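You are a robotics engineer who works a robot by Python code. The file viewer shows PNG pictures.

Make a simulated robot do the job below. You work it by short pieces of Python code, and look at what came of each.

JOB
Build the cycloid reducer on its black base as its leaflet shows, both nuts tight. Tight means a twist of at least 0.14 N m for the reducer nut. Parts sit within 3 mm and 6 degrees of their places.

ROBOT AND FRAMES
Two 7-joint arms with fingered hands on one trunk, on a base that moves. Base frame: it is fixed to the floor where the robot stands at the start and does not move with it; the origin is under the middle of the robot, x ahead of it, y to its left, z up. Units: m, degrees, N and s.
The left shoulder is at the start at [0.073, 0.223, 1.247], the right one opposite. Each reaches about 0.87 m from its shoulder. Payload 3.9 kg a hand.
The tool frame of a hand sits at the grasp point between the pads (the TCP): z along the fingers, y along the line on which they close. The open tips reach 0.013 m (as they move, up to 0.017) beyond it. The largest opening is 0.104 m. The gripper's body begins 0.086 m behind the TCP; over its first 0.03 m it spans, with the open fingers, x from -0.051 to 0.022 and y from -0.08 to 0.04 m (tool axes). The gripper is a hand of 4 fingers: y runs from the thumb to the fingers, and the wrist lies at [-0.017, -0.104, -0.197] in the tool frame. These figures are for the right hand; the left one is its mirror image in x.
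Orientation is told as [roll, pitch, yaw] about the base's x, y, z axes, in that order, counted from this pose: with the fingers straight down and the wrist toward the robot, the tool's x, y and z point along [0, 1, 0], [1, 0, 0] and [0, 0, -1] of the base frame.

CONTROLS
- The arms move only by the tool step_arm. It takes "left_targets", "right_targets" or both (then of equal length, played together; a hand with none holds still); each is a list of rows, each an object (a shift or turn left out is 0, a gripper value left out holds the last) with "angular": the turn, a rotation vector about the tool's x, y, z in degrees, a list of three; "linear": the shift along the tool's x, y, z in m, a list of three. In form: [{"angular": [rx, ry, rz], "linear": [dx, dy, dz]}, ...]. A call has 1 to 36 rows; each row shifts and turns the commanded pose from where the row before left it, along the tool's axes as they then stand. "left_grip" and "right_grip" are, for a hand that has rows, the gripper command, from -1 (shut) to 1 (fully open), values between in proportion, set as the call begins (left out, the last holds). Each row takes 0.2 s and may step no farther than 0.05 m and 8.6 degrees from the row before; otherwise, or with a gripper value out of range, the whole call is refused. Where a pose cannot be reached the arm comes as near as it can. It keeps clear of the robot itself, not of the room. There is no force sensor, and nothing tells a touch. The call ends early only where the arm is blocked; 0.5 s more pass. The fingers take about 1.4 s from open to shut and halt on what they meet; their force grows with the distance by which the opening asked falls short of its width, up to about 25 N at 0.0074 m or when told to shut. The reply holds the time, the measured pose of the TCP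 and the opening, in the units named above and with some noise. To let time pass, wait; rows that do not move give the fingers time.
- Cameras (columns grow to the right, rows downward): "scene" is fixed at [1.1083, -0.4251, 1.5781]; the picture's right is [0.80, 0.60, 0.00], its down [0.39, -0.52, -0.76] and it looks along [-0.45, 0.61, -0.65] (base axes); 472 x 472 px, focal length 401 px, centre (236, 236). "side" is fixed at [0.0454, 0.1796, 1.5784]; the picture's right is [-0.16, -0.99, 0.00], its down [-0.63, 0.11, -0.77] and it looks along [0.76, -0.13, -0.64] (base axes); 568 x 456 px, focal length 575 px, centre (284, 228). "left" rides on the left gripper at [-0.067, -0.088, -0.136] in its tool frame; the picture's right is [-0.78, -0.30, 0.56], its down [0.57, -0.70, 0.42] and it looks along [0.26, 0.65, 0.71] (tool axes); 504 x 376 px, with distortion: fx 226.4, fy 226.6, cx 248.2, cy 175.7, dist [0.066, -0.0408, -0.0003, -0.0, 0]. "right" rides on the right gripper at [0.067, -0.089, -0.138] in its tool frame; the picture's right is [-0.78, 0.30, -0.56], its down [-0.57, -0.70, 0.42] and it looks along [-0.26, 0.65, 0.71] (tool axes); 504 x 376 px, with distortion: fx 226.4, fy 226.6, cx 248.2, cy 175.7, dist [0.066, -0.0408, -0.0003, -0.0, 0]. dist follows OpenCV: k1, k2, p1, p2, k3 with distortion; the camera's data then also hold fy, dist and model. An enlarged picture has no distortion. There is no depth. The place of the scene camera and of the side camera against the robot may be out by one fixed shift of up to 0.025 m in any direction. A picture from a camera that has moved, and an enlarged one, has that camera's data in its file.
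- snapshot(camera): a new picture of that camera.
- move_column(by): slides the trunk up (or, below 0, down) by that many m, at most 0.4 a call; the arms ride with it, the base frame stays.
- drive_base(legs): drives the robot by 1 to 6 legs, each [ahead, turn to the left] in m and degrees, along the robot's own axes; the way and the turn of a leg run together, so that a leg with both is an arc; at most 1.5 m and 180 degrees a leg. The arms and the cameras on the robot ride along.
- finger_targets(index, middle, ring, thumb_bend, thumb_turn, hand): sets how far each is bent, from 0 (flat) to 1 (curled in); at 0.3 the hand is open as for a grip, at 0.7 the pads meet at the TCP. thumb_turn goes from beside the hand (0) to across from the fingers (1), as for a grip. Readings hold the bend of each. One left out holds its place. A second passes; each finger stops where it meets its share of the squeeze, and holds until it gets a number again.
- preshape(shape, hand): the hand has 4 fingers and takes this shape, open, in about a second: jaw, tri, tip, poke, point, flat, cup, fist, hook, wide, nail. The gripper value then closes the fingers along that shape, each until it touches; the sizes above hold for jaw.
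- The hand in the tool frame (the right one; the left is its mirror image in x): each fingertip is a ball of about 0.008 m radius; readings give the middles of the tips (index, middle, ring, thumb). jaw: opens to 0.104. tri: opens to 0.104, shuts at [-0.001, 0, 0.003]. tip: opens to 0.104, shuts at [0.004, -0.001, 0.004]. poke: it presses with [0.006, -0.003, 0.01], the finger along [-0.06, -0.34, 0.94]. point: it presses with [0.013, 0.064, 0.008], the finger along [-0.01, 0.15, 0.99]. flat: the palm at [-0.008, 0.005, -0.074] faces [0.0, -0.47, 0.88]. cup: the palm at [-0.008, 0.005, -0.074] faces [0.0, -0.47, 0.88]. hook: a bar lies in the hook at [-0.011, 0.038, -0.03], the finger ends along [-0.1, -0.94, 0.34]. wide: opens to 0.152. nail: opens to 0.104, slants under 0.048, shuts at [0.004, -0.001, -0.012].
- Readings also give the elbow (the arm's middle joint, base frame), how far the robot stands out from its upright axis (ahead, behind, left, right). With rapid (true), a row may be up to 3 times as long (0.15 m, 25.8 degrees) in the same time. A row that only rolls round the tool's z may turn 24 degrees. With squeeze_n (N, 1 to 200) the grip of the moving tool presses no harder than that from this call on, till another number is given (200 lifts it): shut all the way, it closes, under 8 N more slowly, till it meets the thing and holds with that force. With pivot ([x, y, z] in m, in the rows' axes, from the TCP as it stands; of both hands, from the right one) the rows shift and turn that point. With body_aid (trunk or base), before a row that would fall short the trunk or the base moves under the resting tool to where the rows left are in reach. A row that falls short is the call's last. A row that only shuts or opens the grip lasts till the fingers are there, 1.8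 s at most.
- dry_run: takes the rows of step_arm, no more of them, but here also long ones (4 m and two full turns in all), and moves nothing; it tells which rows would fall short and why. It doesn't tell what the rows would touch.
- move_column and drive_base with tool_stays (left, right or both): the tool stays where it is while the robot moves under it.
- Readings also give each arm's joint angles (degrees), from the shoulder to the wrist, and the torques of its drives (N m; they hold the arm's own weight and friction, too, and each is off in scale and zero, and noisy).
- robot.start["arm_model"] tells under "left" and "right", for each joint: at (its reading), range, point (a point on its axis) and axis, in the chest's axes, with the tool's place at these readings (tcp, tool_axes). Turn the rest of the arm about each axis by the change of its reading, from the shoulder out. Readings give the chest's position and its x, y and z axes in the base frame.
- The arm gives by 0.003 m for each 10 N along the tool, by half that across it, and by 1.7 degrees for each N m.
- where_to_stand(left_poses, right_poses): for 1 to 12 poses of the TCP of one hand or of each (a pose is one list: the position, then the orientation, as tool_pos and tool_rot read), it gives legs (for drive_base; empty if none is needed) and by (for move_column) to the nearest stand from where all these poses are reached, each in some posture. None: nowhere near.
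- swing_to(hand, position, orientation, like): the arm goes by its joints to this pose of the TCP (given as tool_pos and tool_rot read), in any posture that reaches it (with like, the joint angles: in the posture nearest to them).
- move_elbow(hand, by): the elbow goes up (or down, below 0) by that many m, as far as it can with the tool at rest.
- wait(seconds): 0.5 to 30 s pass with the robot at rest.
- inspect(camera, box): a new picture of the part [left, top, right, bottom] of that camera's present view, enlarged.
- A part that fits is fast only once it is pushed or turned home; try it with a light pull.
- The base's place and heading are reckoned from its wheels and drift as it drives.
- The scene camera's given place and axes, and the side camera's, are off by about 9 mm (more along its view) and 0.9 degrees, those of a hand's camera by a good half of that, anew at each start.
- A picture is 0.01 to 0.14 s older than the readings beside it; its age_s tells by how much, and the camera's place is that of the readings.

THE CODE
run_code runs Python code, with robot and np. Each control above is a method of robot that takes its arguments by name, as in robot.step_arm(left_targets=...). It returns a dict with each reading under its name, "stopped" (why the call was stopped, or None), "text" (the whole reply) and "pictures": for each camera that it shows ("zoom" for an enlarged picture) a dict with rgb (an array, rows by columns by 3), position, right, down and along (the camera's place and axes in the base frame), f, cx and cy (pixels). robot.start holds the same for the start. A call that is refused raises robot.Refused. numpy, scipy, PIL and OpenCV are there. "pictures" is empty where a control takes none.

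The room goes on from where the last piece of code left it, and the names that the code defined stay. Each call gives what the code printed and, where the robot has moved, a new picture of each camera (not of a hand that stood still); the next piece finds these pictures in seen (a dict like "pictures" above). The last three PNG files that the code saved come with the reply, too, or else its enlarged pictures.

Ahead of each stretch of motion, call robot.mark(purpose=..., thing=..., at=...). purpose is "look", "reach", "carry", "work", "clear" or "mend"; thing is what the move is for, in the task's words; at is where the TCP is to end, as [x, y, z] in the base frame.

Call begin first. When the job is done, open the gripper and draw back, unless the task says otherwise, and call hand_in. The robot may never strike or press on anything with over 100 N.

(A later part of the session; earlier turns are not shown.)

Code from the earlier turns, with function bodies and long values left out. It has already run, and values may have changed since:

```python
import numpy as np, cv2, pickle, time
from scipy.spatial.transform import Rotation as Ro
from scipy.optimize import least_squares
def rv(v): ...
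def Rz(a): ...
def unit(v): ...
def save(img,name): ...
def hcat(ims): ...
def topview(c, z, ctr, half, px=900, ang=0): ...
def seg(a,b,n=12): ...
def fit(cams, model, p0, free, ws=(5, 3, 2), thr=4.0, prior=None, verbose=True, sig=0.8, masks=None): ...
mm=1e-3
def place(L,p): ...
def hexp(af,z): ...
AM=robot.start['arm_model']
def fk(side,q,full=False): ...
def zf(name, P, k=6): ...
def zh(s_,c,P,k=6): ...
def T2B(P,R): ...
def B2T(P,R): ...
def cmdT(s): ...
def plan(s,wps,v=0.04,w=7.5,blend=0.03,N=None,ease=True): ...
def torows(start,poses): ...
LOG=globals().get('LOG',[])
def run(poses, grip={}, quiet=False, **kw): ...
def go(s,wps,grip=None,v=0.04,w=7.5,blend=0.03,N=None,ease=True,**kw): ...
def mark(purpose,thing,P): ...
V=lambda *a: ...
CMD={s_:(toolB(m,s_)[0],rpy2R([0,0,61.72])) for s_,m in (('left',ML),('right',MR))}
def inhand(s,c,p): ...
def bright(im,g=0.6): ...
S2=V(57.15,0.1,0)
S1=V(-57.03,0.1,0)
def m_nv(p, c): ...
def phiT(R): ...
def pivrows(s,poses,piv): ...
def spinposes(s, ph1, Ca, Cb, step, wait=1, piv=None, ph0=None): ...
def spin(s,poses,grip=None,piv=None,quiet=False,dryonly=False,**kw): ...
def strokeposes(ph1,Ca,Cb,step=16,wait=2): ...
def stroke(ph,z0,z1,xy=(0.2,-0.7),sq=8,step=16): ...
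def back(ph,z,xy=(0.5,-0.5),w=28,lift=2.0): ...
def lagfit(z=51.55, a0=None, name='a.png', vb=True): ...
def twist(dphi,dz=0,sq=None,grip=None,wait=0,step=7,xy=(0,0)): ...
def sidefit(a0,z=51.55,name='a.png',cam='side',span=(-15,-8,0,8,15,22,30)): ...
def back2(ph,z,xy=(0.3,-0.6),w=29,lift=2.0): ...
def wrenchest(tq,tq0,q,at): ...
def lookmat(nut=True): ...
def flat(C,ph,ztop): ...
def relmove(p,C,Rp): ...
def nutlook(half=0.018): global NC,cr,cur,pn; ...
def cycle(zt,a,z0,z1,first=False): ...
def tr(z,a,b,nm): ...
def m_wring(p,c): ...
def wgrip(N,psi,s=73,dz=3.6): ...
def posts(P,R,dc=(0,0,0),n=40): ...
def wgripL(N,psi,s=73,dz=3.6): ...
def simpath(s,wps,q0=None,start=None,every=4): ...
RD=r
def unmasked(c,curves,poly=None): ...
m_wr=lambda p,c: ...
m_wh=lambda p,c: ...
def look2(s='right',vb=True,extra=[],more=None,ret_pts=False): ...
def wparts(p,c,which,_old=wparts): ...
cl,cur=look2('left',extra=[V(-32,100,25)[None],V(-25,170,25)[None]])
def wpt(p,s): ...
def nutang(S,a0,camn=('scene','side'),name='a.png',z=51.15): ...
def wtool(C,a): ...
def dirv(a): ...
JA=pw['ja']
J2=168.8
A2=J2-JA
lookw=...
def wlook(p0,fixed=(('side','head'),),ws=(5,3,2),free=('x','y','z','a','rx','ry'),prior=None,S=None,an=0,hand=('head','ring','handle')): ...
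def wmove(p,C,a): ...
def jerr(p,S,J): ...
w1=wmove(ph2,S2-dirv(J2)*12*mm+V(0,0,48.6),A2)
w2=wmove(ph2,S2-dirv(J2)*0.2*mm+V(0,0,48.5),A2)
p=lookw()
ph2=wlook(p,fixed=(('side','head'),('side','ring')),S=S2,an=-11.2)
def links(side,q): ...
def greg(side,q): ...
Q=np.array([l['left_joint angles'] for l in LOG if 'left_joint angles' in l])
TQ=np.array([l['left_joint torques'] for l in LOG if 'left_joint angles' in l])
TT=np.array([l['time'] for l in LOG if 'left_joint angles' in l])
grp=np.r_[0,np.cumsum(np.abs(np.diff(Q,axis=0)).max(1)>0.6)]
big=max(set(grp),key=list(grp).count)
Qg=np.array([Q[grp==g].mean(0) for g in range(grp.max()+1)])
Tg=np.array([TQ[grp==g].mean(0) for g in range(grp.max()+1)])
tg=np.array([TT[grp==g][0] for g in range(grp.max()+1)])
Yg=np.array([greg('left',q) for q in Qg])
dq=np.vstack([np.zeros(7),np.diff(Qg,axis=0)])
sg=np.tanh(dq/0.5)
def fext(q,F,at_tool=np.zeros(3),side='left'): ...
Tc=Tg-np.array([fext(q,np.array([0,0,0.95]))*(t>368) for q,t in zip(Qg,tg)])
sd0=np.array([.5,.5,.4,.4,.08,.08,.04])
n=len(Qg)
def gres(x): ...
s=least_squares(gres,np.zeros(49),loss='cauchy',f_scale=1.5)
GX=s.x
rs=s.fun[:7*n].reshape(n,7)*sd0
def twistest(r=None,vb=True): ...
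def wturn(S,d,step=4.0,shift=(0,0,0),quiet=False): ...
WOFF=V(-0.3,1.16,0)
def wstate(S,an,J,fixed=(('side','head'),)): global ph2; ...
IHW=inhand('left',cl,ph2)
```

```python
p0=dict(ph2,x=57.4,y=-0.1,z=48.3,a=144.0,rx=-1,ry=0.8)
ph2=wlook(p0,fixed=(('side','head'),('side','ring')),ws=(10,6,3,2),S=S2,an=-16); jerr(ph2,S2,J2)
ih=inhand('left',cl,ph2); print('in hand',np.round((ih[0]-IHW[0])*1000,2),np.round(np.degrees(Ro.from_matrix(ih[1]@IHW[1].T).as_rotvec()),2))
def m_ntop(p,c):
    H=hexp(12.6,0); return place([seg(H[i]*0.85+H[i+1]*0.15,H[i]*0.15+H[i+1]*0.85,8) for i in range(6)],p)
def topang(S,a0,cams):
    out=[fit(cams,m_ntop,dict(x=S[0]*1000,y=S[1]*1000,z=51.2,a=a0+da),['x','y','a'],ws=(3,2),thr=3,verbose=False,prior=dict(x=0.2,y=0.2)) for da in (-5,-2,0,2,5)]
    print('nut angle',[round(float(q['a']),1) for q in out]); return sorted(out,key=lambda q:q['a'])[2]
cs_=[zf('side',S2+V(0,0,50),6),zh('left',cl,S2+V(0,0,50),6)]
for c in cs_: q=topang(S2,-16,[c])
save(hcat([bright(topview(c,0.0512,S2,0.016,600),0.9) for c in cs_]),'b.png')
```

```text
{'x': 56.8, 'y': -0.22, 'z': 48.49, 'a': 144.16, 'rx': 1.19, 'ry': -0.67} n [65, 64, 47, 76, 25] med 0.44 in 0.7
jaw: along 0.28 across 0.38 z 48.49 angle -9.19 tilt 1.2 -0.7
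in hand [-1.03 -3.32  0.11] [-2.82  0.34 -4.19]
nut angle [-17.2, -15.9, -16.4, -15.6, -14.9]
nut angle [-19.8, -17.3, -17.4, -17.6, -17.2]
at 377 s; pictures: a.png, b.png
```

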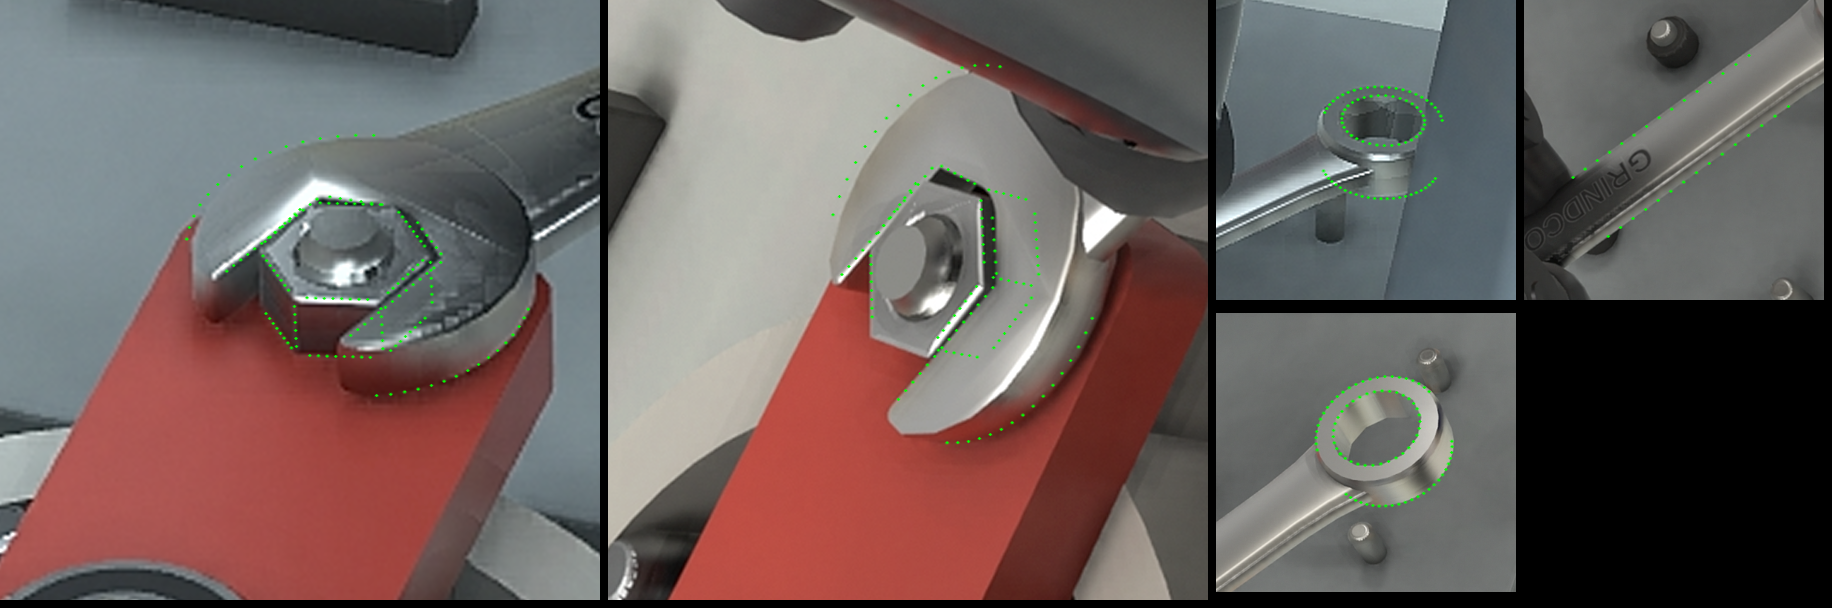

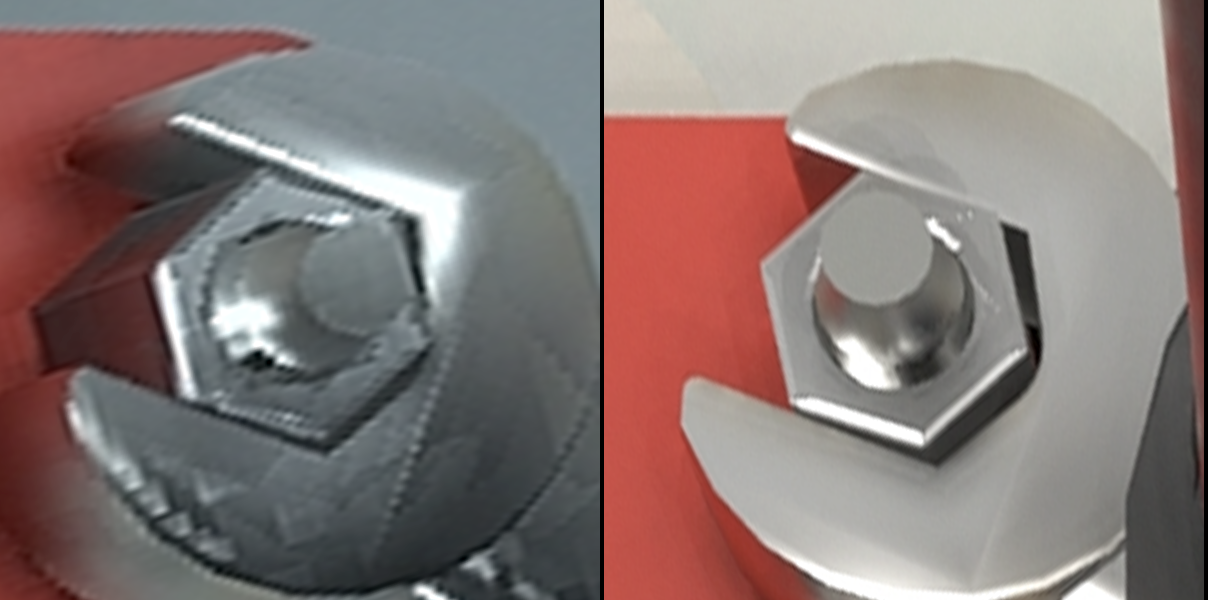

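```python
TW={'S2':twistest(vb=False)}
wturn(S2,6.5); twistest()
lookw(); ph2=wlook(dict(ph2,a=147.3),fixed=(('side','head'),('side','ring')),ws=(10,6,3,2),S=S2,an=-16); jerr(ph2,S2,163.2)
ih=inhand('left',cl,ph2); print('in hand',np.round((ih[0]-IHW[0])*1000,2),np.round(np.degrees(Ro.from_matrix(ih[1]@IHW[1].T).as_rotvec()),2))
cs_=[zf('side',S2+V(0,0,50),6),zh('left',cl,S2+V(0,0,50),6)]
for c in cs_: q=topang(S2,-16,[c])
save(hcat([bright(topview(c,0.0512,S2,0.016,600),0.9) for c in cs_]),'b.png')
```

```text
left t 377.8 stopped None cmdT [119.8 -37.8  50.7] read-cmd [1.3 0.2 1. ] [ 0.04 -0.08  0.06] w 0.0044 q [38.6, 24.3, -64.3, 114.2, 18.1, -77.6, 52.6]
   tips [[-7.7, 9.2, 4.4], [11.1, 10.9, 3.9], [29.8, -4.5, -63.7], [0.3, -15.6, 3.1]] bend [0.68, 0.68, 1.0, 0.67, 1.0] tq [16.02, -1.89, 7.95, 5.58, -1.99, 0.1, -0.01]
twist cw -0.035 +- 0.053  F tool [ 1.6 -0.4 -0.5]  F*L 0.032 res [ 0.5   0.26  0.38 -0.57 -0.25 -0.36 -0.04] left over [ 0.8 -1.2 -0.2 -0.6 -0.  -0.2 -0. ]
[('C1', 0.62), ('C2', 0.58), ('C3', 0.8), ('B2', 0.55)] [3.5 1.3 1.  3.1] inl 236 308 
 seen-cmd [-0.26 -0.49  2.02] [-0.1  -0.14 -0.02] seen [119.5  -38.29  52.7 ]
wrench if rigid {'x': 57.02, 'y': 0.62, 'z': 48.48, 'a': 145.93, 'rx': -1.44, 'ry': 0.67}
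{'x': 56.72, 'y': -0.29, 'z': 48.28, 'a': 147.25, 'rx': -0.95, 'ry': 0.78} n [67, 47, 61, 12, 15] med 0.73 in 0.55
jaw: along 0.3 across 0.5 z 48.28 angle -0.5 tilt -1.0 0.8
in hand [-0.25 -0.93  0.2 ] [-0.39  0.39 -1.31]
nut angle [-16.4, -16.1, -16.0, -15.6, -14.4]
nut angle [-17.9, -17.1, -17.0, -17.2, -14.3]
at 378 s; pictures: scene, left, side, a.png, b.png
```

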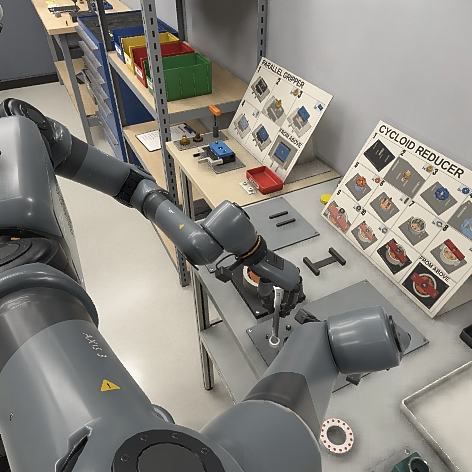

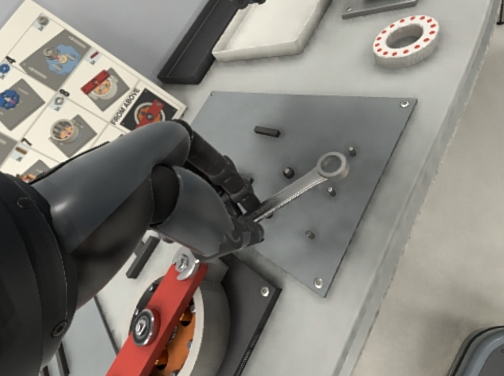

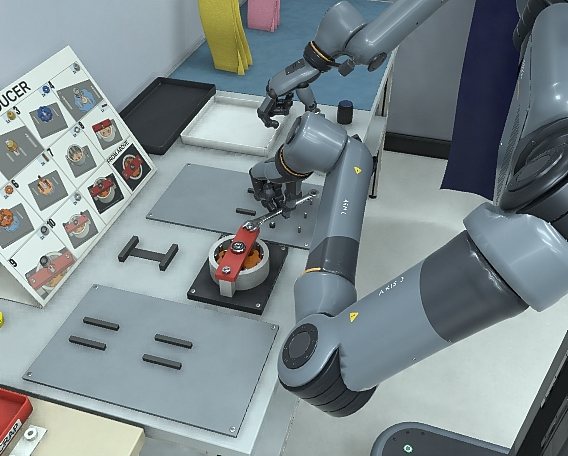

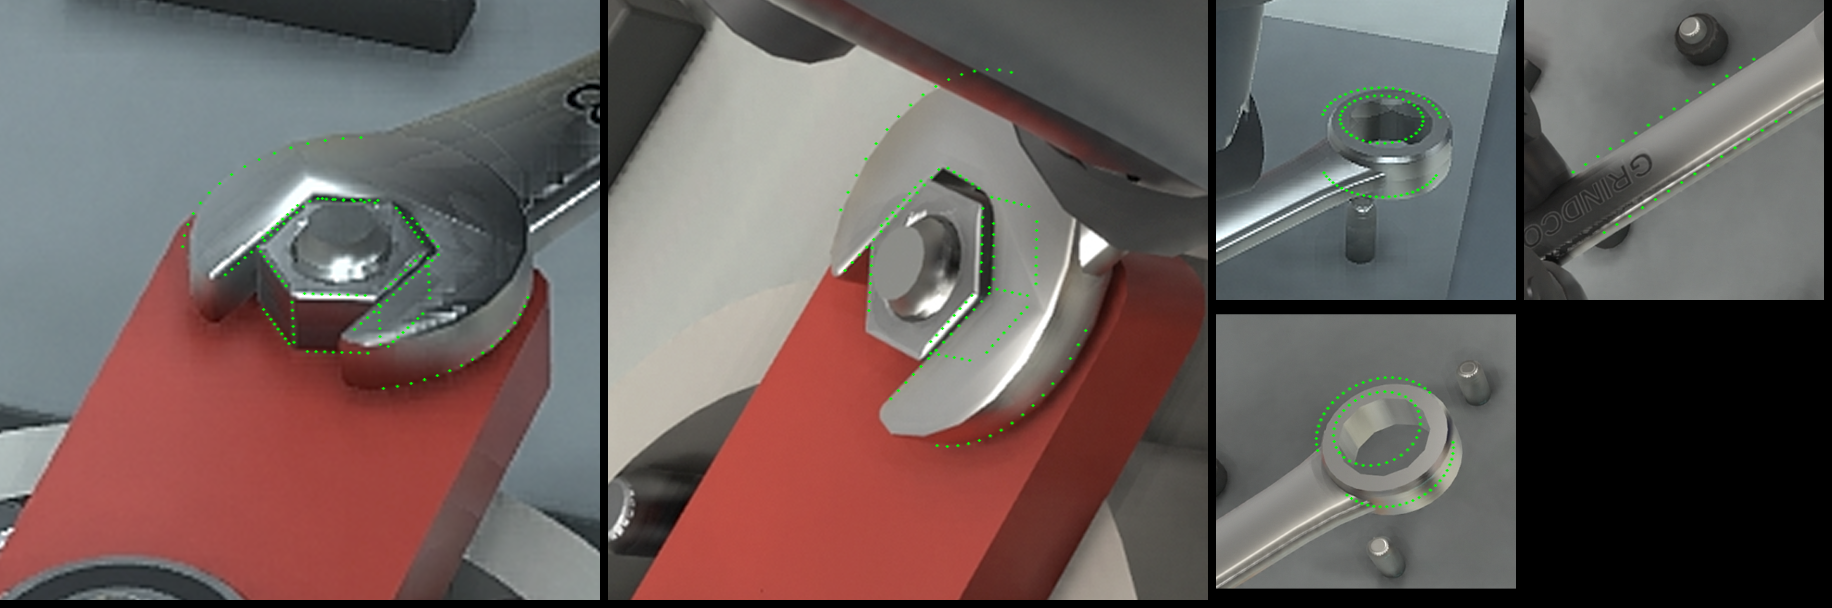

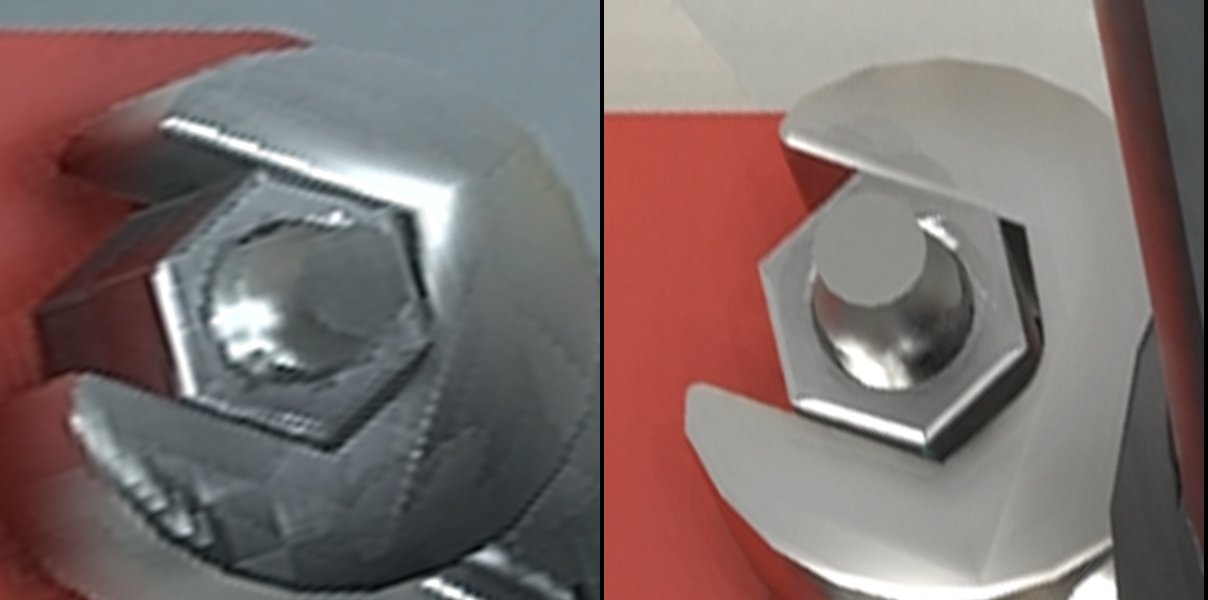

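```python
J1=142.3; A1=J1-JA; pre1=S1-dirv(J1)*20*mm
P,R=cmdT('left'); out=P-dirv(162.2)*15*mm
mark('clear','nut',out)
go('left',[(out,R)],v=0.004,quiet=True)
def wcmd(C,a): P,R=wtool(C,a); return P-V(0.2,-1.0,1.5),R
wps=[(out+V(1,-1,14),R),wcmd(V(50,-20,71),141),wcmd(V(-20,-24,70),131),wcmd(pre1+V(1,-1,61),A1),wcmd(pre1+V(0,0,50.6),A1)]
pl=plan('left',wps,v=0.018,w=5,blend=0.02)
rr=robot.dry_run(left_targets=torows(CMD['left'],pl))['text']; print(len(pl),rr[:100])
if rr.startswith('every row'):
    mark('carry','wrench',wps[-1][0]); run({'left':pl}); twistest()
    p=lookw(); ph2=wlook(p,fixed=(('side','head'),('scene','ring')),ws=(8,5,3,2),S=S1,an=22.3); jerr(ph2,S1,J1)
else: save(np.zeros((8,8,3),np.uint8),'a.png')
```

```text
11 every row is in reach
left fingertips at the last pose, as now bent (base frame): [[0.747, 0.052, 0.
left t 381.7 stopped None cmdT [  4.8 -68.4  53.1] read-cmd [1.2 0.2 2.1] [-0.04  0.2  -0.13] w 0.0043 q [28.1, 51.0, -56.1, 133.0, 35.0, -61.7, 28.6]
   tips [[-8.8, 9.8, 5.2], [11.1, 10.9, 3.9], [29.8, -4.5, -63.7], [0.4, -14.9, 3.5]] bend [0.67, 0.68, 1.0, 0.67, 1.0] tq [13.38, 2.31, 7.54, 5.85, -1.57, 0.56, 0.08]
twist cw -0.061 +- 0.055  F tool [-0.3 -0.6 -0.9]  F*L 0.043 res [ 0.26 -0.74 -0.12  0.24 -0.12 -0.05  0.05] left over [ 0.3 -1.5 -1.  -0.  -0.8 -0.3  0. ]
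[('C1', 0.66), ('C2', 0.67), ('C3', 0.86), ('B1', 0.66), ('B2', 0.73)] [1.  1.8 0.5 0.8 0.5] inl 406 546 
 seen-cmd [-0.79  0.54  2.68] [-0.16  0.22 -0.11] seen [  4.06 -67.88  55.76]
wrench if rigid {'x': -42.09, 'y': -10.51, 'z': 51.8, 'a': 126.74, 'rx': -0.15, 'ry': 0.22}
{'x': -42.05, 'y': -10.35, 'z': 51.65, 'a': 126.41, 'rx': -0.6, 'ry': 1.02} n [72, 76, 55, 69, 16] med 0.43 in 0.76
jaw: along -18.24 across -0.89 z 51.65 angle -0.44 tilt -0.6 1.0
at 382 s; pictures: scene, left, side, a.png
```

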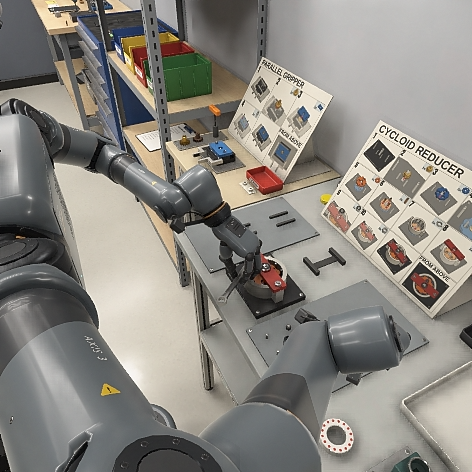

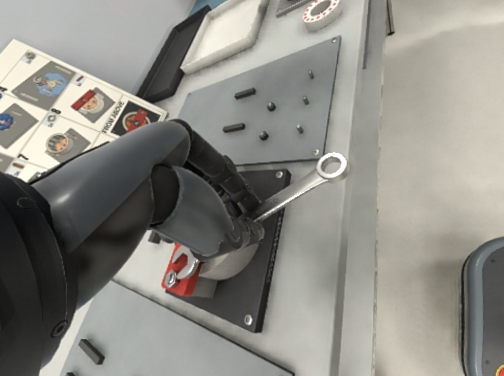

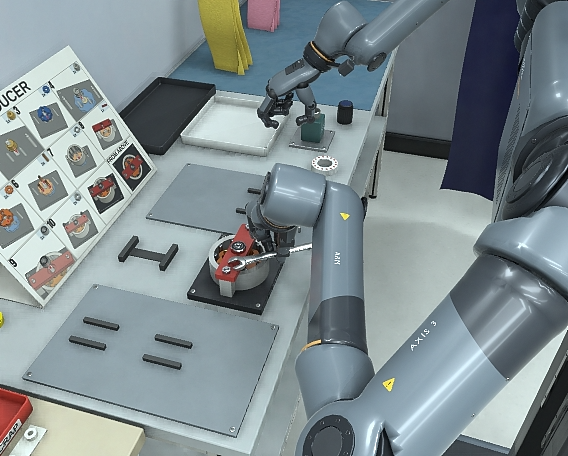

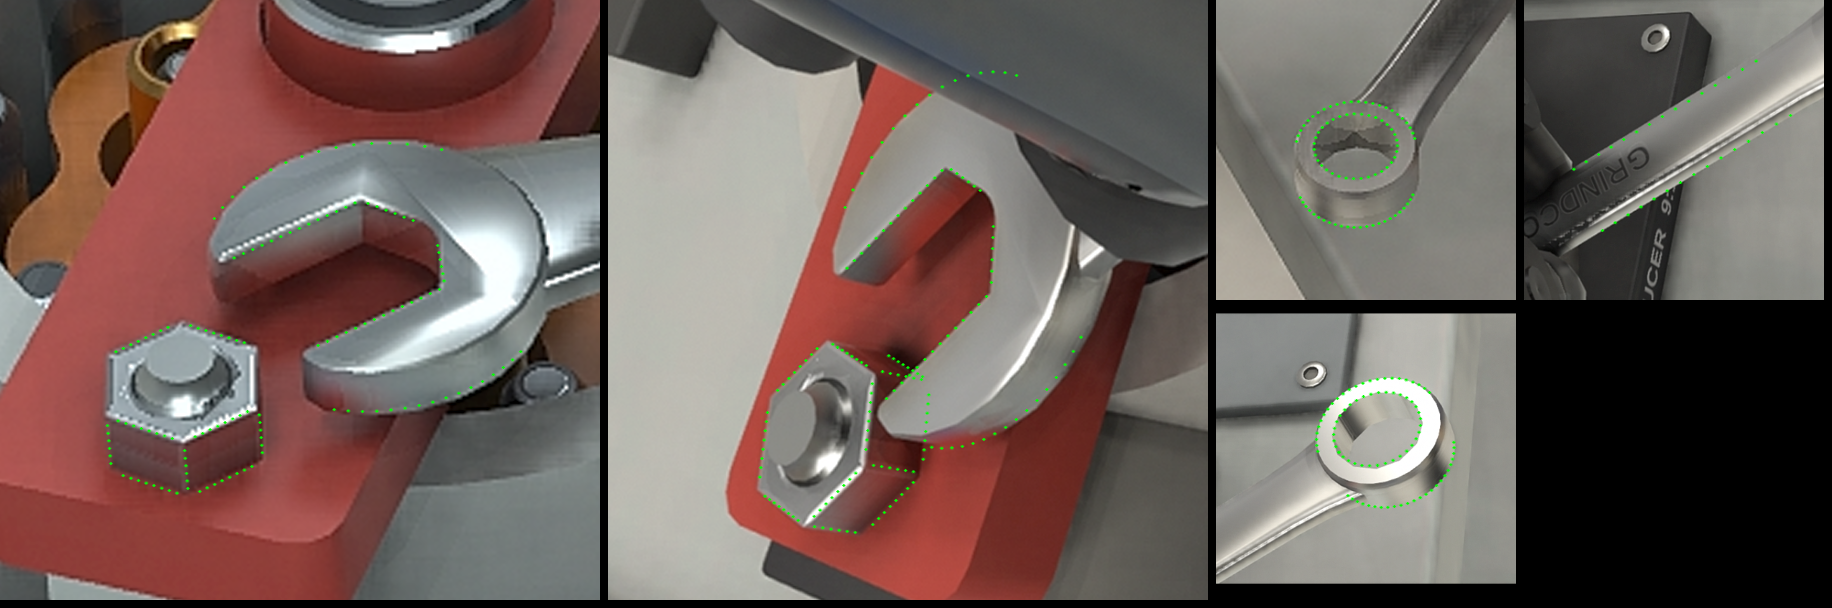

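```python
IHW=inhand('left',cl,ph2); ph=ph2
w1=wmove(ph2,S1-dirv(J1)*17*mm+V(0,0,49.8),A1); w2=wmove(ph2,S1-dirv(J1)*14.3*mm+V(0,0,48.8),A1)
mark('carry','wrench',w2[0]); go('left',[w1,w2],v=0.003,w=2,blend=0.002); twistest()
p=lookw(); ph2=wlook(p,fixed=(('side','head'),('scene','ring')),S=S1,an=22.3); jerr(ph2,S1,J1)
```

```text
left t 382.4 stopped None cmdT [  1.6 -66.4  50.5] read-cmd [ 0.4 -0.6  0.8] [0.03 0.34 0.03] w 0.0043 q [26.6, 51.6, -55.8, 133.1, 33.6, -60.0, 28.7]
   tips [[-8.8, 9.8, 5.2], [11.1, 10.9, 3.9], [29.8, -4.5, -63.7], [0.4, -14.9, 3.5]] bend [0.67, 0.68, 1.0, 0.67, 1.0] tq [12.72, 3.38, 7.66, 5.62, -1.36, 0.65, 0.02]
twist cw 0.016 +- 0.057  F tool [0.  0.3 0.4]  F*L -0.020 res [-0.13  0.17  0.11 -0.09  0.08  0.04 -0.01] left over [-0.1  0.5  0.7 -0.   0.5  0.1 -0. ]
[('A3', 0.47), ('C1', 0.64), ('C2', 0.67), ('C3', 0.87), ('B1', 0.64), ('B2', 0.73)] [23.4  1.1  1.7  0.4  0.9  0.6] inl 405 550 
 seen-cmd [-0.67 -0.1   1.83] [-0.11  0.33 -0.03] seen [  0.93 -66.46  52.28]
wrench if rigid {'x': -45.63, 'y': -9.32, 'z': 48.1, 'a': 126.93, 'rx': 0.05, 'ry': 0.11}
{'x': -45.6, 'y': -9.35, 'z': 48.12, 'a': 126.89, 'rx': 0.07, 'ry': 0.01} n [71, 70, 56, 66, 16] med 0.4 in 0.79
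jaw: along -14.83 across 0.49 z 48.12 angle 0.03 tilt 0.1 0.0
at 382 s; pictures: scene, side, a.png
```

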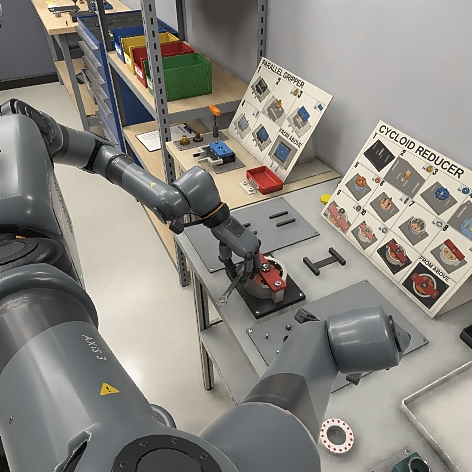

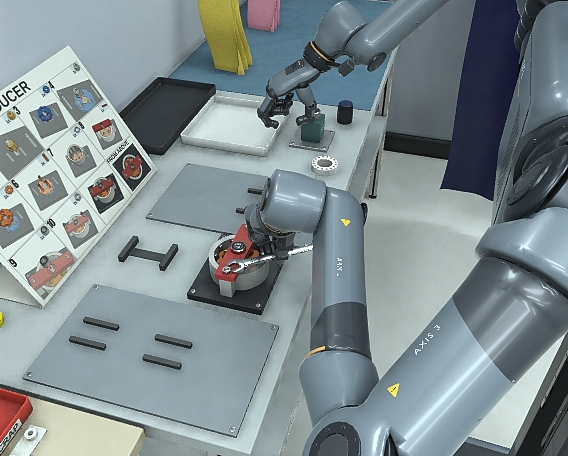

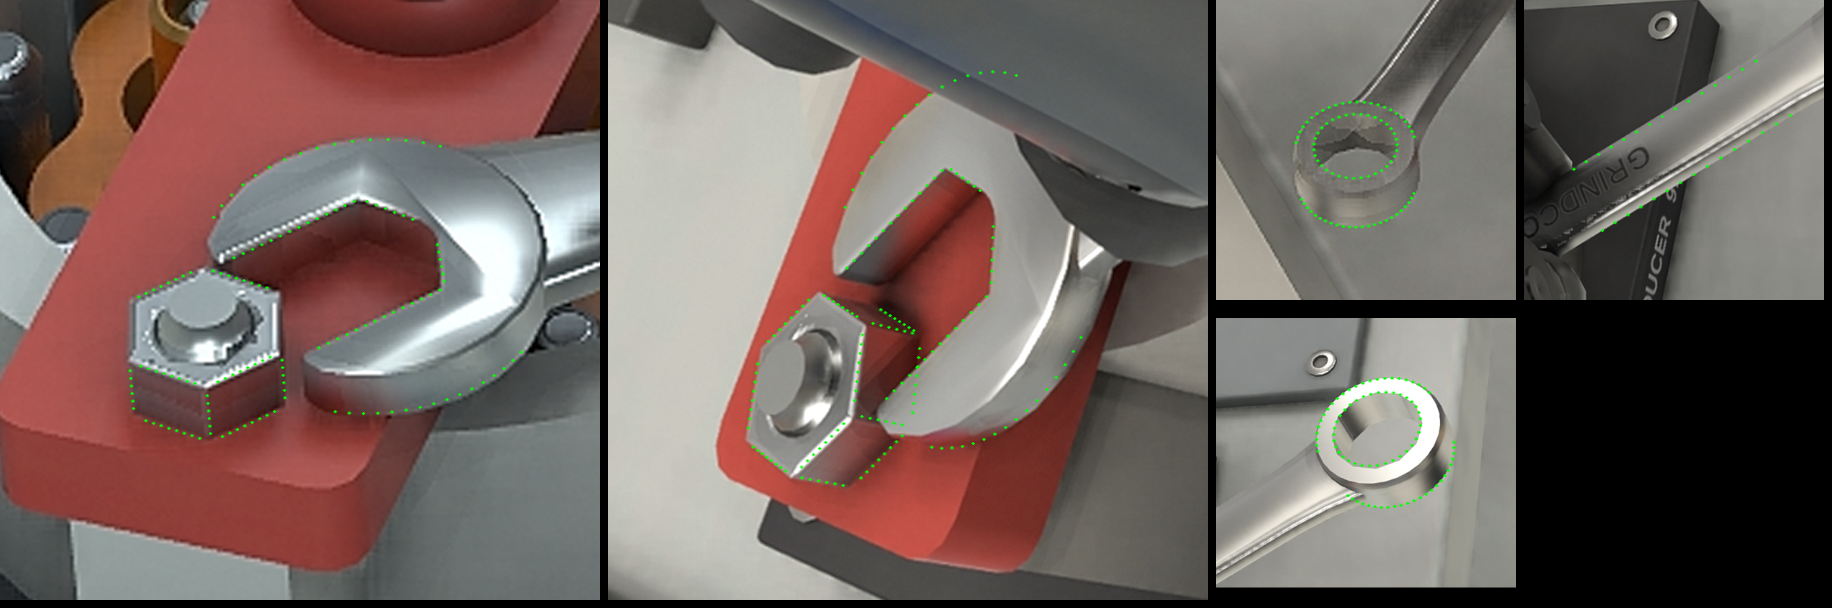

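```python
w1=wmove(ph2,S1-dirv(J1)*13*mm+V(0,0,48.7),A1); w2=wmove(ph2,S1-dirv(J1)*0.2*mm+V(0,0,48.7),A1)
mark('work','wrench',w2[0]); go('left',[w1,w2],v=0.003,w=2,blend=0.002); twistest()
p=lookw(); ph2=wlook(p,fixed=(('side','head'),('scene','ring')),S=S1,an=22.3); jerr(ph2,S1,J1)
```

```text
left t 384.1 stopped None cmdT [ -9.7 -57.1  51.1] read-cmd [0.6 0.8 1. ] [-0.1  -0.05  0.04] w 0.0044 q [26.4, 53.5, -54.2, 132.5, 36.6, -58.0, 26.9]
   tips [[-8.8, 9.8, 5.2], [11.1, 10.9, 3.9], [29.8, -4.5, -63.7], [0.4, -14.9, 3.5]] bend [0.67, 0.68, 1.0, 0.67, 1.0] tq [12.84, 4.41, 8.0, 5.18, -1.44, 0.59, 0.01]
twist cw -0.002 +- 0.057  F tool [0.7 0.2 0.4]  F*L -0.018 res [-0.19  0.64  0.24 -0.33 -0.03 -0.04 -0.02] left over [-0.4  0.9  0.5  0.   0.4  0.2 -0. ]
[('C1', 0.6), ('C2', 0.73), ('C3', 0.9), ('B1', 0.62), ('B2', 0.7)] [0.7 1.6 0.7 0.6 0.8] inl 434 577 
 seen-cmd [-0.09 -0.29  1.18] [-0.27 -0.08  0.  ] seen [ -9.8  -57.34  52.29]
wrench if rigid {'x': -56.34, 'y': -0.22, 'z': 47.53, 'a': 126.93, 'rx': -0.19, 'ry': -0.3}
{'x': -56.34, 'y': -0.45, 'z': 47.79, 'a': 127.09, 'rx': 0.35, 'ry': -0.72} n [71, 76, 58, 74, 19] med 0.41 in 0.78
jaw: along -0.88 across 0.02 z 47.79 angle 0.24 tilt 0.3 -0.7
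at 384 s; pictures: scene, left, side, a.png
```

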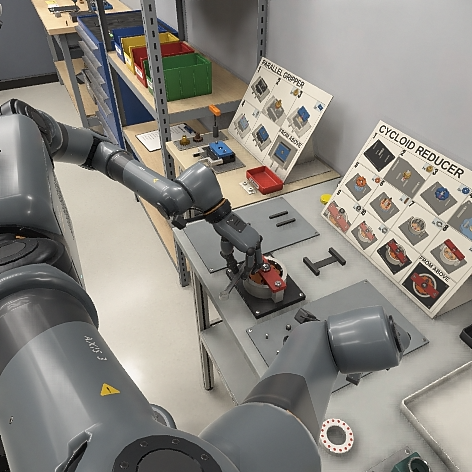

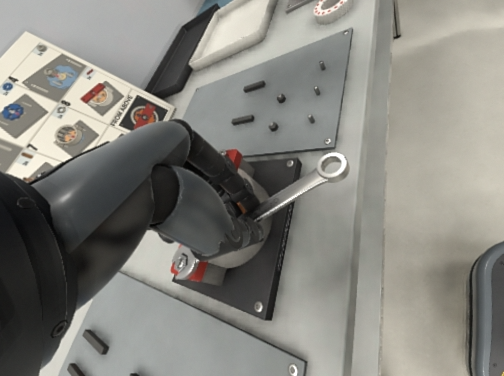

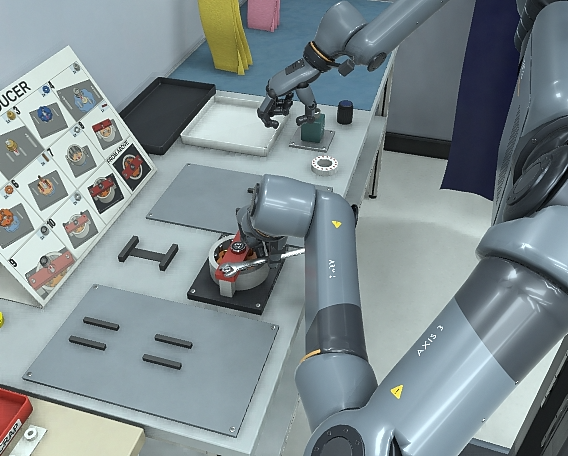

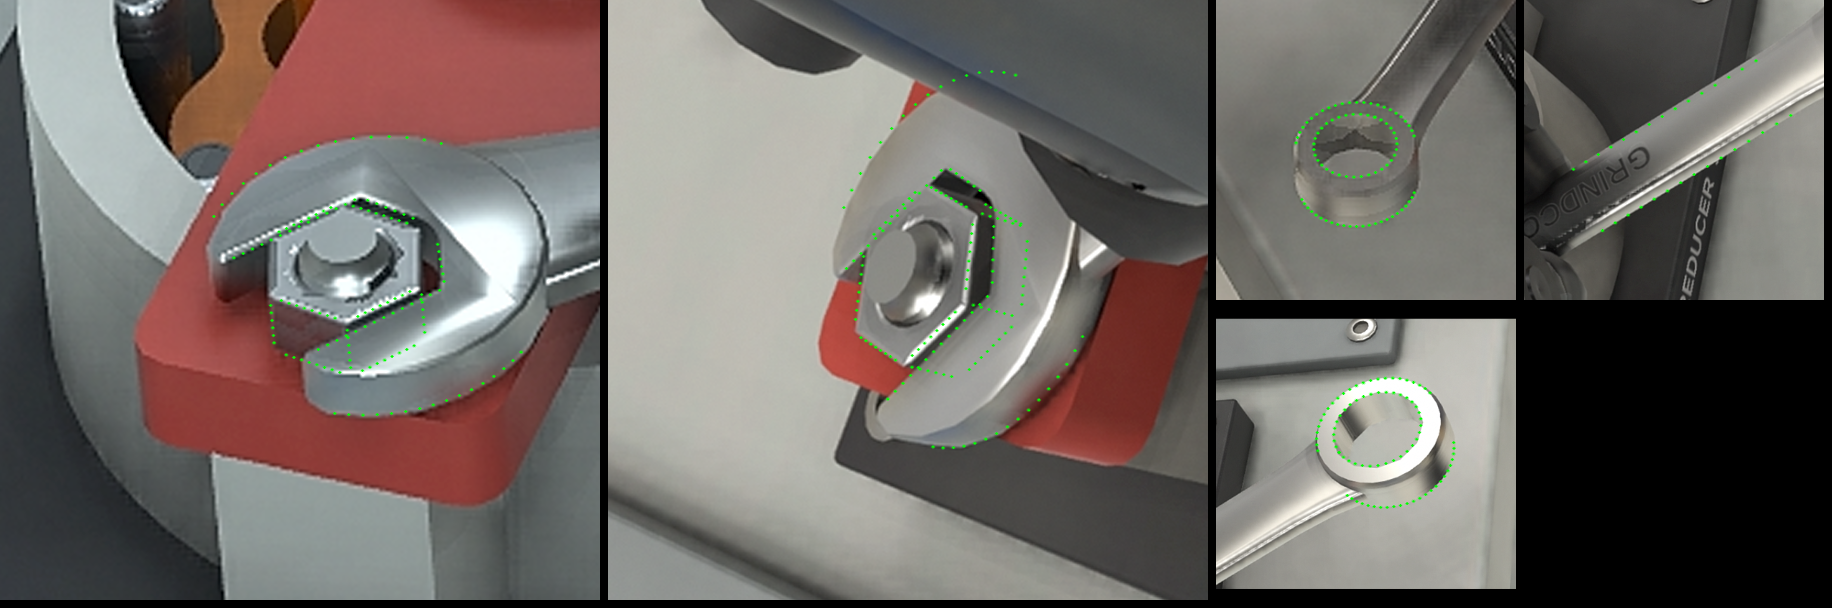

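```python
IHW=inhand('left',cl,ph2); ph=ph2; WOFF=V(0.1,0.3,0)
tot=-12; d=dirv(J1)*0.6; wturn(S1,-12,shift=(d[0],d[1],0.8)); t=twistest()
while t<0.45 and tot>-45:
    st=-8 if t<0.15 else (-4 if t<0.3 else -2.5)
    wturn(S1,st); tot+=st; t=twistest()
print('turned',tot); TW['S1']=t
p=lookw(); k=min(1,t/0.74)
ph2=wlook(dict(p,x=S1[0]*1000+0.3,y=S1[1]*1000-0.2,a=p['a']+4.2*k),fixed=(('side','head'),('scene','ring')),ws=(12,8,4,2),S=S1,an=22.3+tot+3.5+4.8*k); jerr(ph2,S1,J1)
cs_=[zf('side',S1+V(0,0,50),6),zh('left',cl,S1+V(0,0,50),6)]
for c in cs_: q=topang(S1,22.3+tot+3.5+4.8*k,[c])
save(hcat([bright(topview(c,0.0512,S1,0.016,600),0.9) for c in cs_]),'b.png')
```

```text
left t 385.3 stopped None cmdT [-23.2 -65.3  51.9] read-cmd [3.  1.1 1.5] [ 0.12 -0.26  0.25] w 0.0051 q [28.9, 59.3, -53.5, 133.1, 50.8, -52.3, 11.9]
   tips [[-7.8, 11.2, 4.8], [10.5, 12.3, 4.4], [29.8, -4.5, -63.7], [-0.4, -13.1, 3.1]] bend [0.66, 0.67, 1.0, 0.67, 1.0] tq [11.87, 7.78, 7.74, 4.46, -0.93, -0.07, -0.11]
twist cw 0.433 +- 0.055  F tool [-0.1 -4.2 -0.1]  F*L 0.310 res [-1.34  2.86 -0.45 -0.36  0.27 -0.74 -0.14] left over [-0.7  3.1  0.8 -0.   1.1  0.6 -0.1]
left t 386.0 stopped None cmdT [-26.1 -66.7  51.9] read-cmd [3.  1.2 2.3] [ 0.19 -0.45  0.15] w 0.0051 q [29.6, 60.4, -53.4, 133.0, 54.3, -51.2, 8.2]
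   tips [[-7.8, 11.2, 4.8], [10.5, 12.3, 4.4], [29.8, -4.5, -63.7], [-0.4, -13.1, 3.1]] bend [0.66, 0.67, 1.0, 0.67, 1.0] tq [12.64, 7.92, 7.55, 4.11, -0.8, -0.16, -0.03]
twist cw 0.370 +- 0.055  F tool [-0.4 -4.4  0.1]  F*L 0.329 res [-0.67  2.79 -0.73 -0.55  0.34 -0.83 -0.06] left over [ 1.   2.8  0.4 -0.3  1.3  0.5 -0.1]
left t 386.7 stopped None cmdT [-29.  -67.9  51.9] read-cmd [2.5 0.8 1.7] [ 0.16 -0.14  0.25] w 0.0052 q [30.4, 61.4, -53.4, 132.8, 57.8, -50.8, 4.5]
   tips [[-7.8, 11.2, 4.8], [10.5, 12.3, 4.4], [29.8, -4.5, -63.7], [0.9, -12.6, 2.4]] bend [0.66, 0.67, 1.0, 0.67, 1.0] tq [12.79, 7.5, 7.49, 3.68, -1.14, -0.28, -0.07]
twist cw 0.387 +- 0.054  F tool [ 0.5 -4.8  0. ]  F*L 0.354 res [-0.62  2.2  -0.88 -0.81 -0.06 -0.96 -0.1 ] left over [ 0.7  0.7 -1.1  0.3 -0.5  0.1  0.1]
left t 387.2 stopped None cmdT [-32.  -69.1  51.9] read-cmd [ 2.3 -0.5  1.7] [ 0.28 -0.53  0.05] w 0.0051 q [31.1, 62.3, -53.3, 132.6, 61.4, -50.0, 0.4]
   tips [[-7.8, 11.2, 4.8], [10.5, 12.3, 4.4], [29.8, -4.5, -63.7], [0.9, -12.6, 2.4]] bend [0.66, 0.67, 1.0, 0.67, 1.0] tq [12.56, 8.72, 7.92, 3.4, -1.04, -0.16, -0.09]
twist cw 0.383 +- 0.053  F tool [ 0.7 -4.3  0.1]  F*L 0.317 res [-0.92  3.23 -0.5  -0.94 -0.02 -0.83 -0.12] left over [-0.2  2.9 -0.2  0.1  0.6  0.6 -0.1]
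left t 387.8 stopped None cmdT [-35.1 -70.1  51.9] read-cmd [4.1 0.2 2.1] [ 0.21 -0.35  0.35] w 0.0051 q [31.8, 63.1, -53.1, 132.4, 64.7, -49.9, -3.0]
   tips [[-8.6, 12.7, 4.5], [10.5, 12.3, 4.4], [29.8, -4.5, -63.7], [0.9, -12.6, 2.4]] bend [0.66, 0.67, 1.0, 0.67, 1.0] tq [11.7, 9.49, 7.48, 3.43, -1.14, -0.43, -0.14]
twist cw 0.531 +- 0.052  F tool [ 0.4 -5.7 -0. ]  F*L 0.423 res [-1.84  3.83 -1.04 -0.75 -0.17 -1.1  -0.17] left over [-1.6  3.1 -1.4  1.1 -0.8  0.7  0. ]
turned -22.0
[('A2', 0.61), ('A3', 0.9), ('C1', 0.56), ('C2', 0.75), ('B1', 0.46), ('B2', 0.65), ('B4', 0.82)] [3.2 2.1 0.3 0.7 1.6 1.2 1.6] inl 351 496 
 seen-cmd [3.18 0.88 2.07] [-0.06 -0.27  0.42] seen [-31.89 -69.24  53.97]
wrench if rigid {'x': -54.23, 'y': 0.8, 'z': 49.62, 'a': 105.51, 'rx': 0.28, 'ry': -1.1}
{'x': -56.55, 'y': -0.17, 'z': 47.82, 'a': 108.69, 'rx': -1.6, 'ry': 0.06} n [70, 79, 57, 68, 23] med 0.38 in 0.79
jaw: along -0.54 across -0.08 z 47.82 angle -18.16 tilt -1.6 0.1
nut angle [3.1, 7.1, 7.2, 7.2, 9.4]
nut angle [6.7, 6.7, 6.7, 6.7, 6.3]
at 388 s; pictures: scene, left, side, a.png, b.png
```

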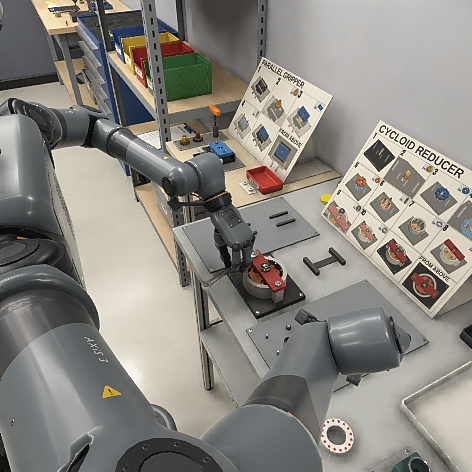

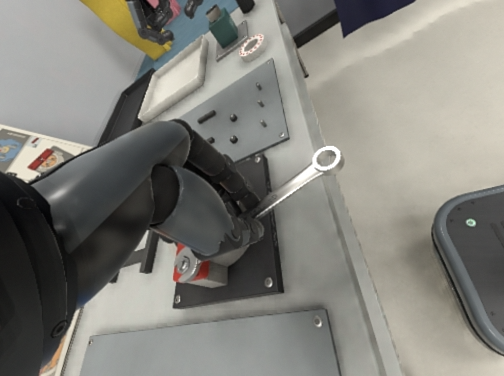

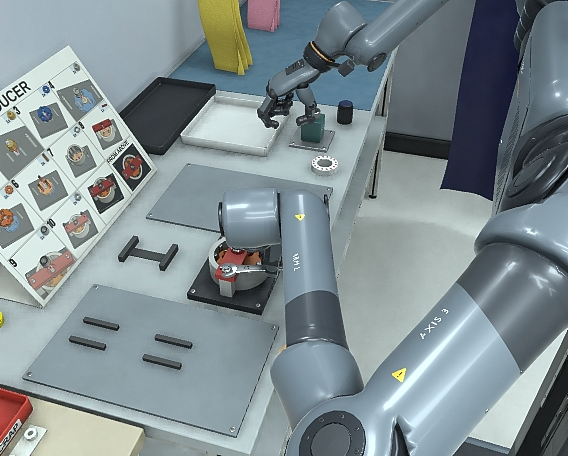

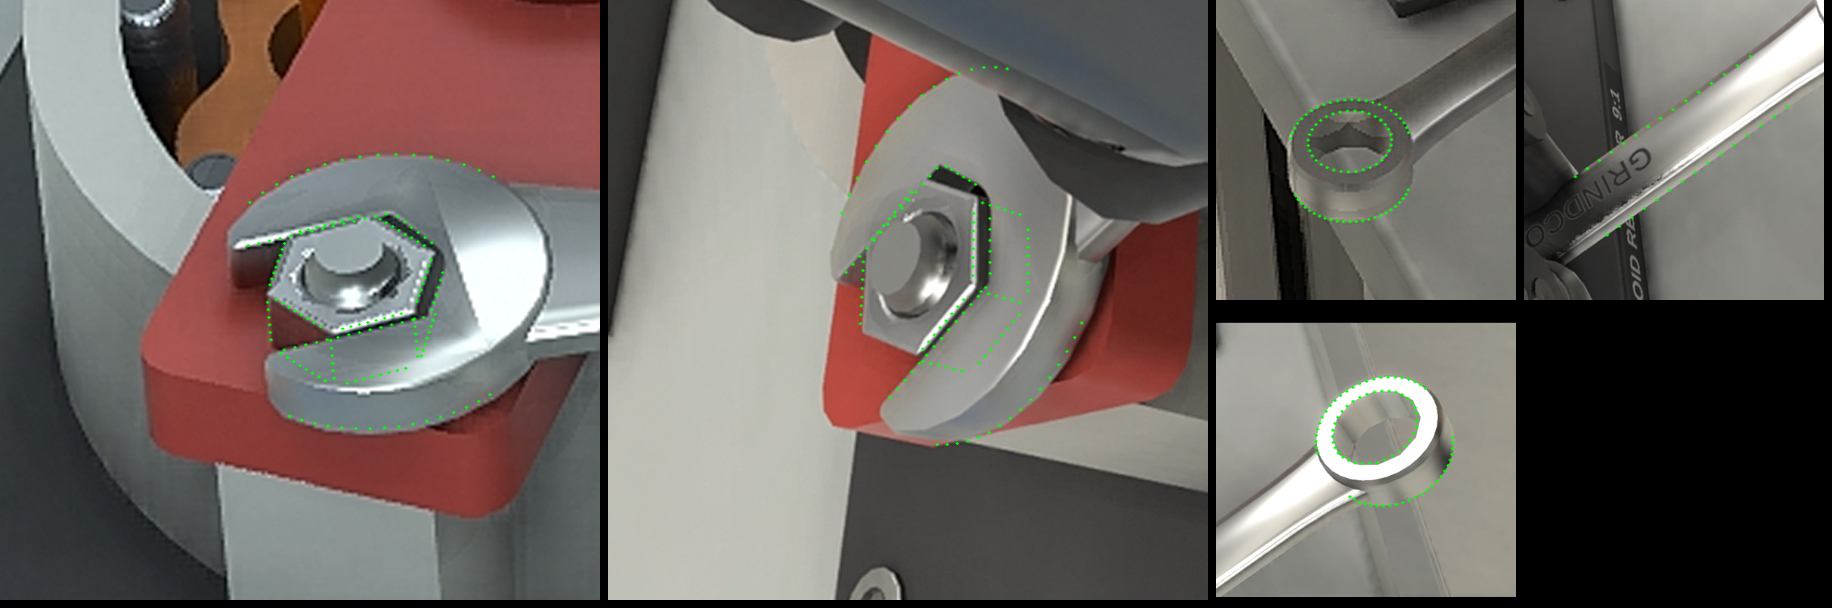

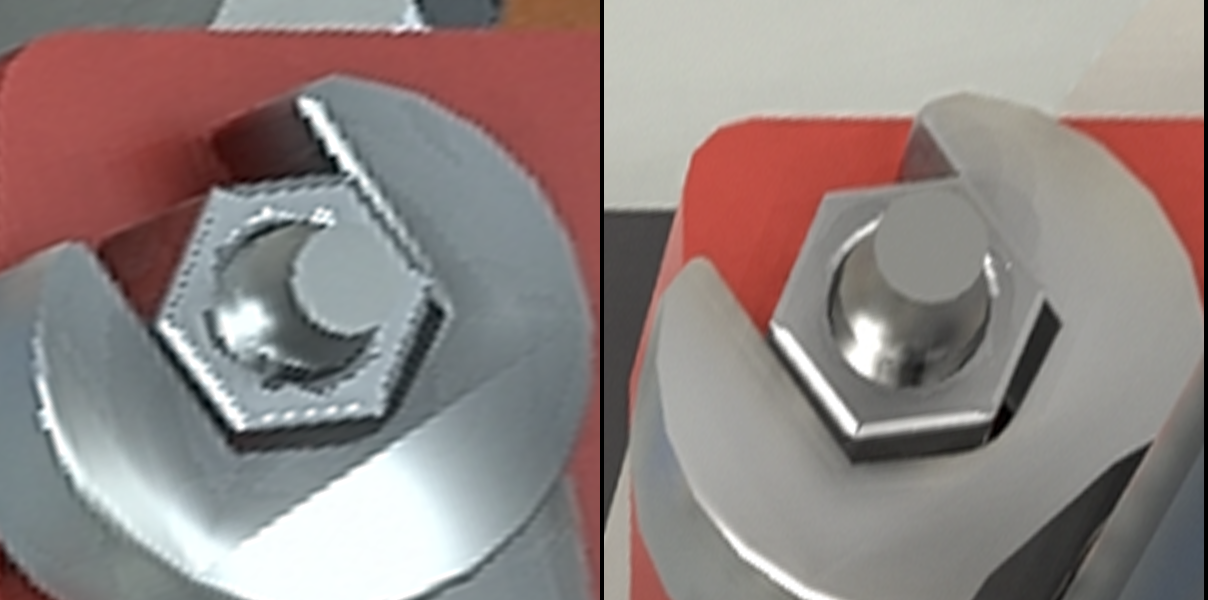

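```python
wturn(S1,-2.5); t=twistest(); TW['S1']=t
lookw(); ph2=wlook(dict(ph2,a=ph2['a']-1),fixed=(('side','head'),('scene','ring')),ws=(12,8,4,2),S=S1,an=6); jerr(ph2,S1,J1)
ih=inhand('left',cl,ph2); print('in hand',np.round((ih[0]-IHW[0])*1000,2),np.round(np.degrees(Ro.from_matrix(ih[1]@IHW[1].T).as_rotvec()),2))
cs_=[zf('side',S1+V(0,0,50),6),zh('left',cl,S1+V(0,0,50),6)]
for c in cs_: q=topang(S1,5.5,[c])
```

```text
left t 388.4 stopped None cmdT [-38.2 -71.   51.9] read-cmd [3.1 0.3 2. ] [ 0.43 -0.51  0.26] w 0.0051 q [32.2, 63.8, -52.9, 132.0, 68.2, -49.5, -7.2]
   tips [[-8.6, 12.7, 4.5], [10.5, 12.3, 4.4], [29.8, -4.5, -63.7], [0.9, -12.6, 2.4]] bend [0.65, 0.67, 1.0, 0.67, 1.0] tq [11.48, 9.6, 7.74, 3.41, -0.87, -0.39, -0.14]
twist cw 0.550 +- 0.052  F tool [-0.3 -5.4  0. ]  F*L 0.400 res [-2.11  3.79 -0.82 -0.65  0.03 -1.05 -0.17] left over [-2.   3.6 -0.1  0.5  0.4  0.8 -0.2]
[('A2', 0.64), ('A3', 0.89), ('C1', 0.58), ('C2', 0.77), ('B1', 0.51), ('B2', 0.68), ('B4', 0.82)] [3.9 2.5 0.2 0.5 3.3 1.  2. ] inl 333 480 
 seen-cmd [3.28 0.64 1.46] [ 0.32 -0.38  0.28] seen [-34.89 -70.37  53.37]
wrench if rigid {'x': -53.96, 'y': 0.65, 'z': 49.47, 'a': 102.87, 'rx': 0.62, 'ry': -1.22}
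{'x': -56.37, 'y': -0.09, 'z': 47.53, 'a': 107.25, 'rx': -2.35, 'ry': -0.17} n [64, 35, 52, 21, 17] med 0.56 in 0.68
jaw: along -0.64 across -0.25 z 47.53 angle -19.6 tilt -2.4 -0.2
in hand [-0.11 -2.61  1.82] [ 1.66 -2.45 -4.53]
nut angle [0.6, 3.4, 4.2, 4.3, 4.8]
nut angle [4.5, 4.4, 4.6, 4.5, 4.3]
at 388 s; pictures: scene, left, side, a.png
```

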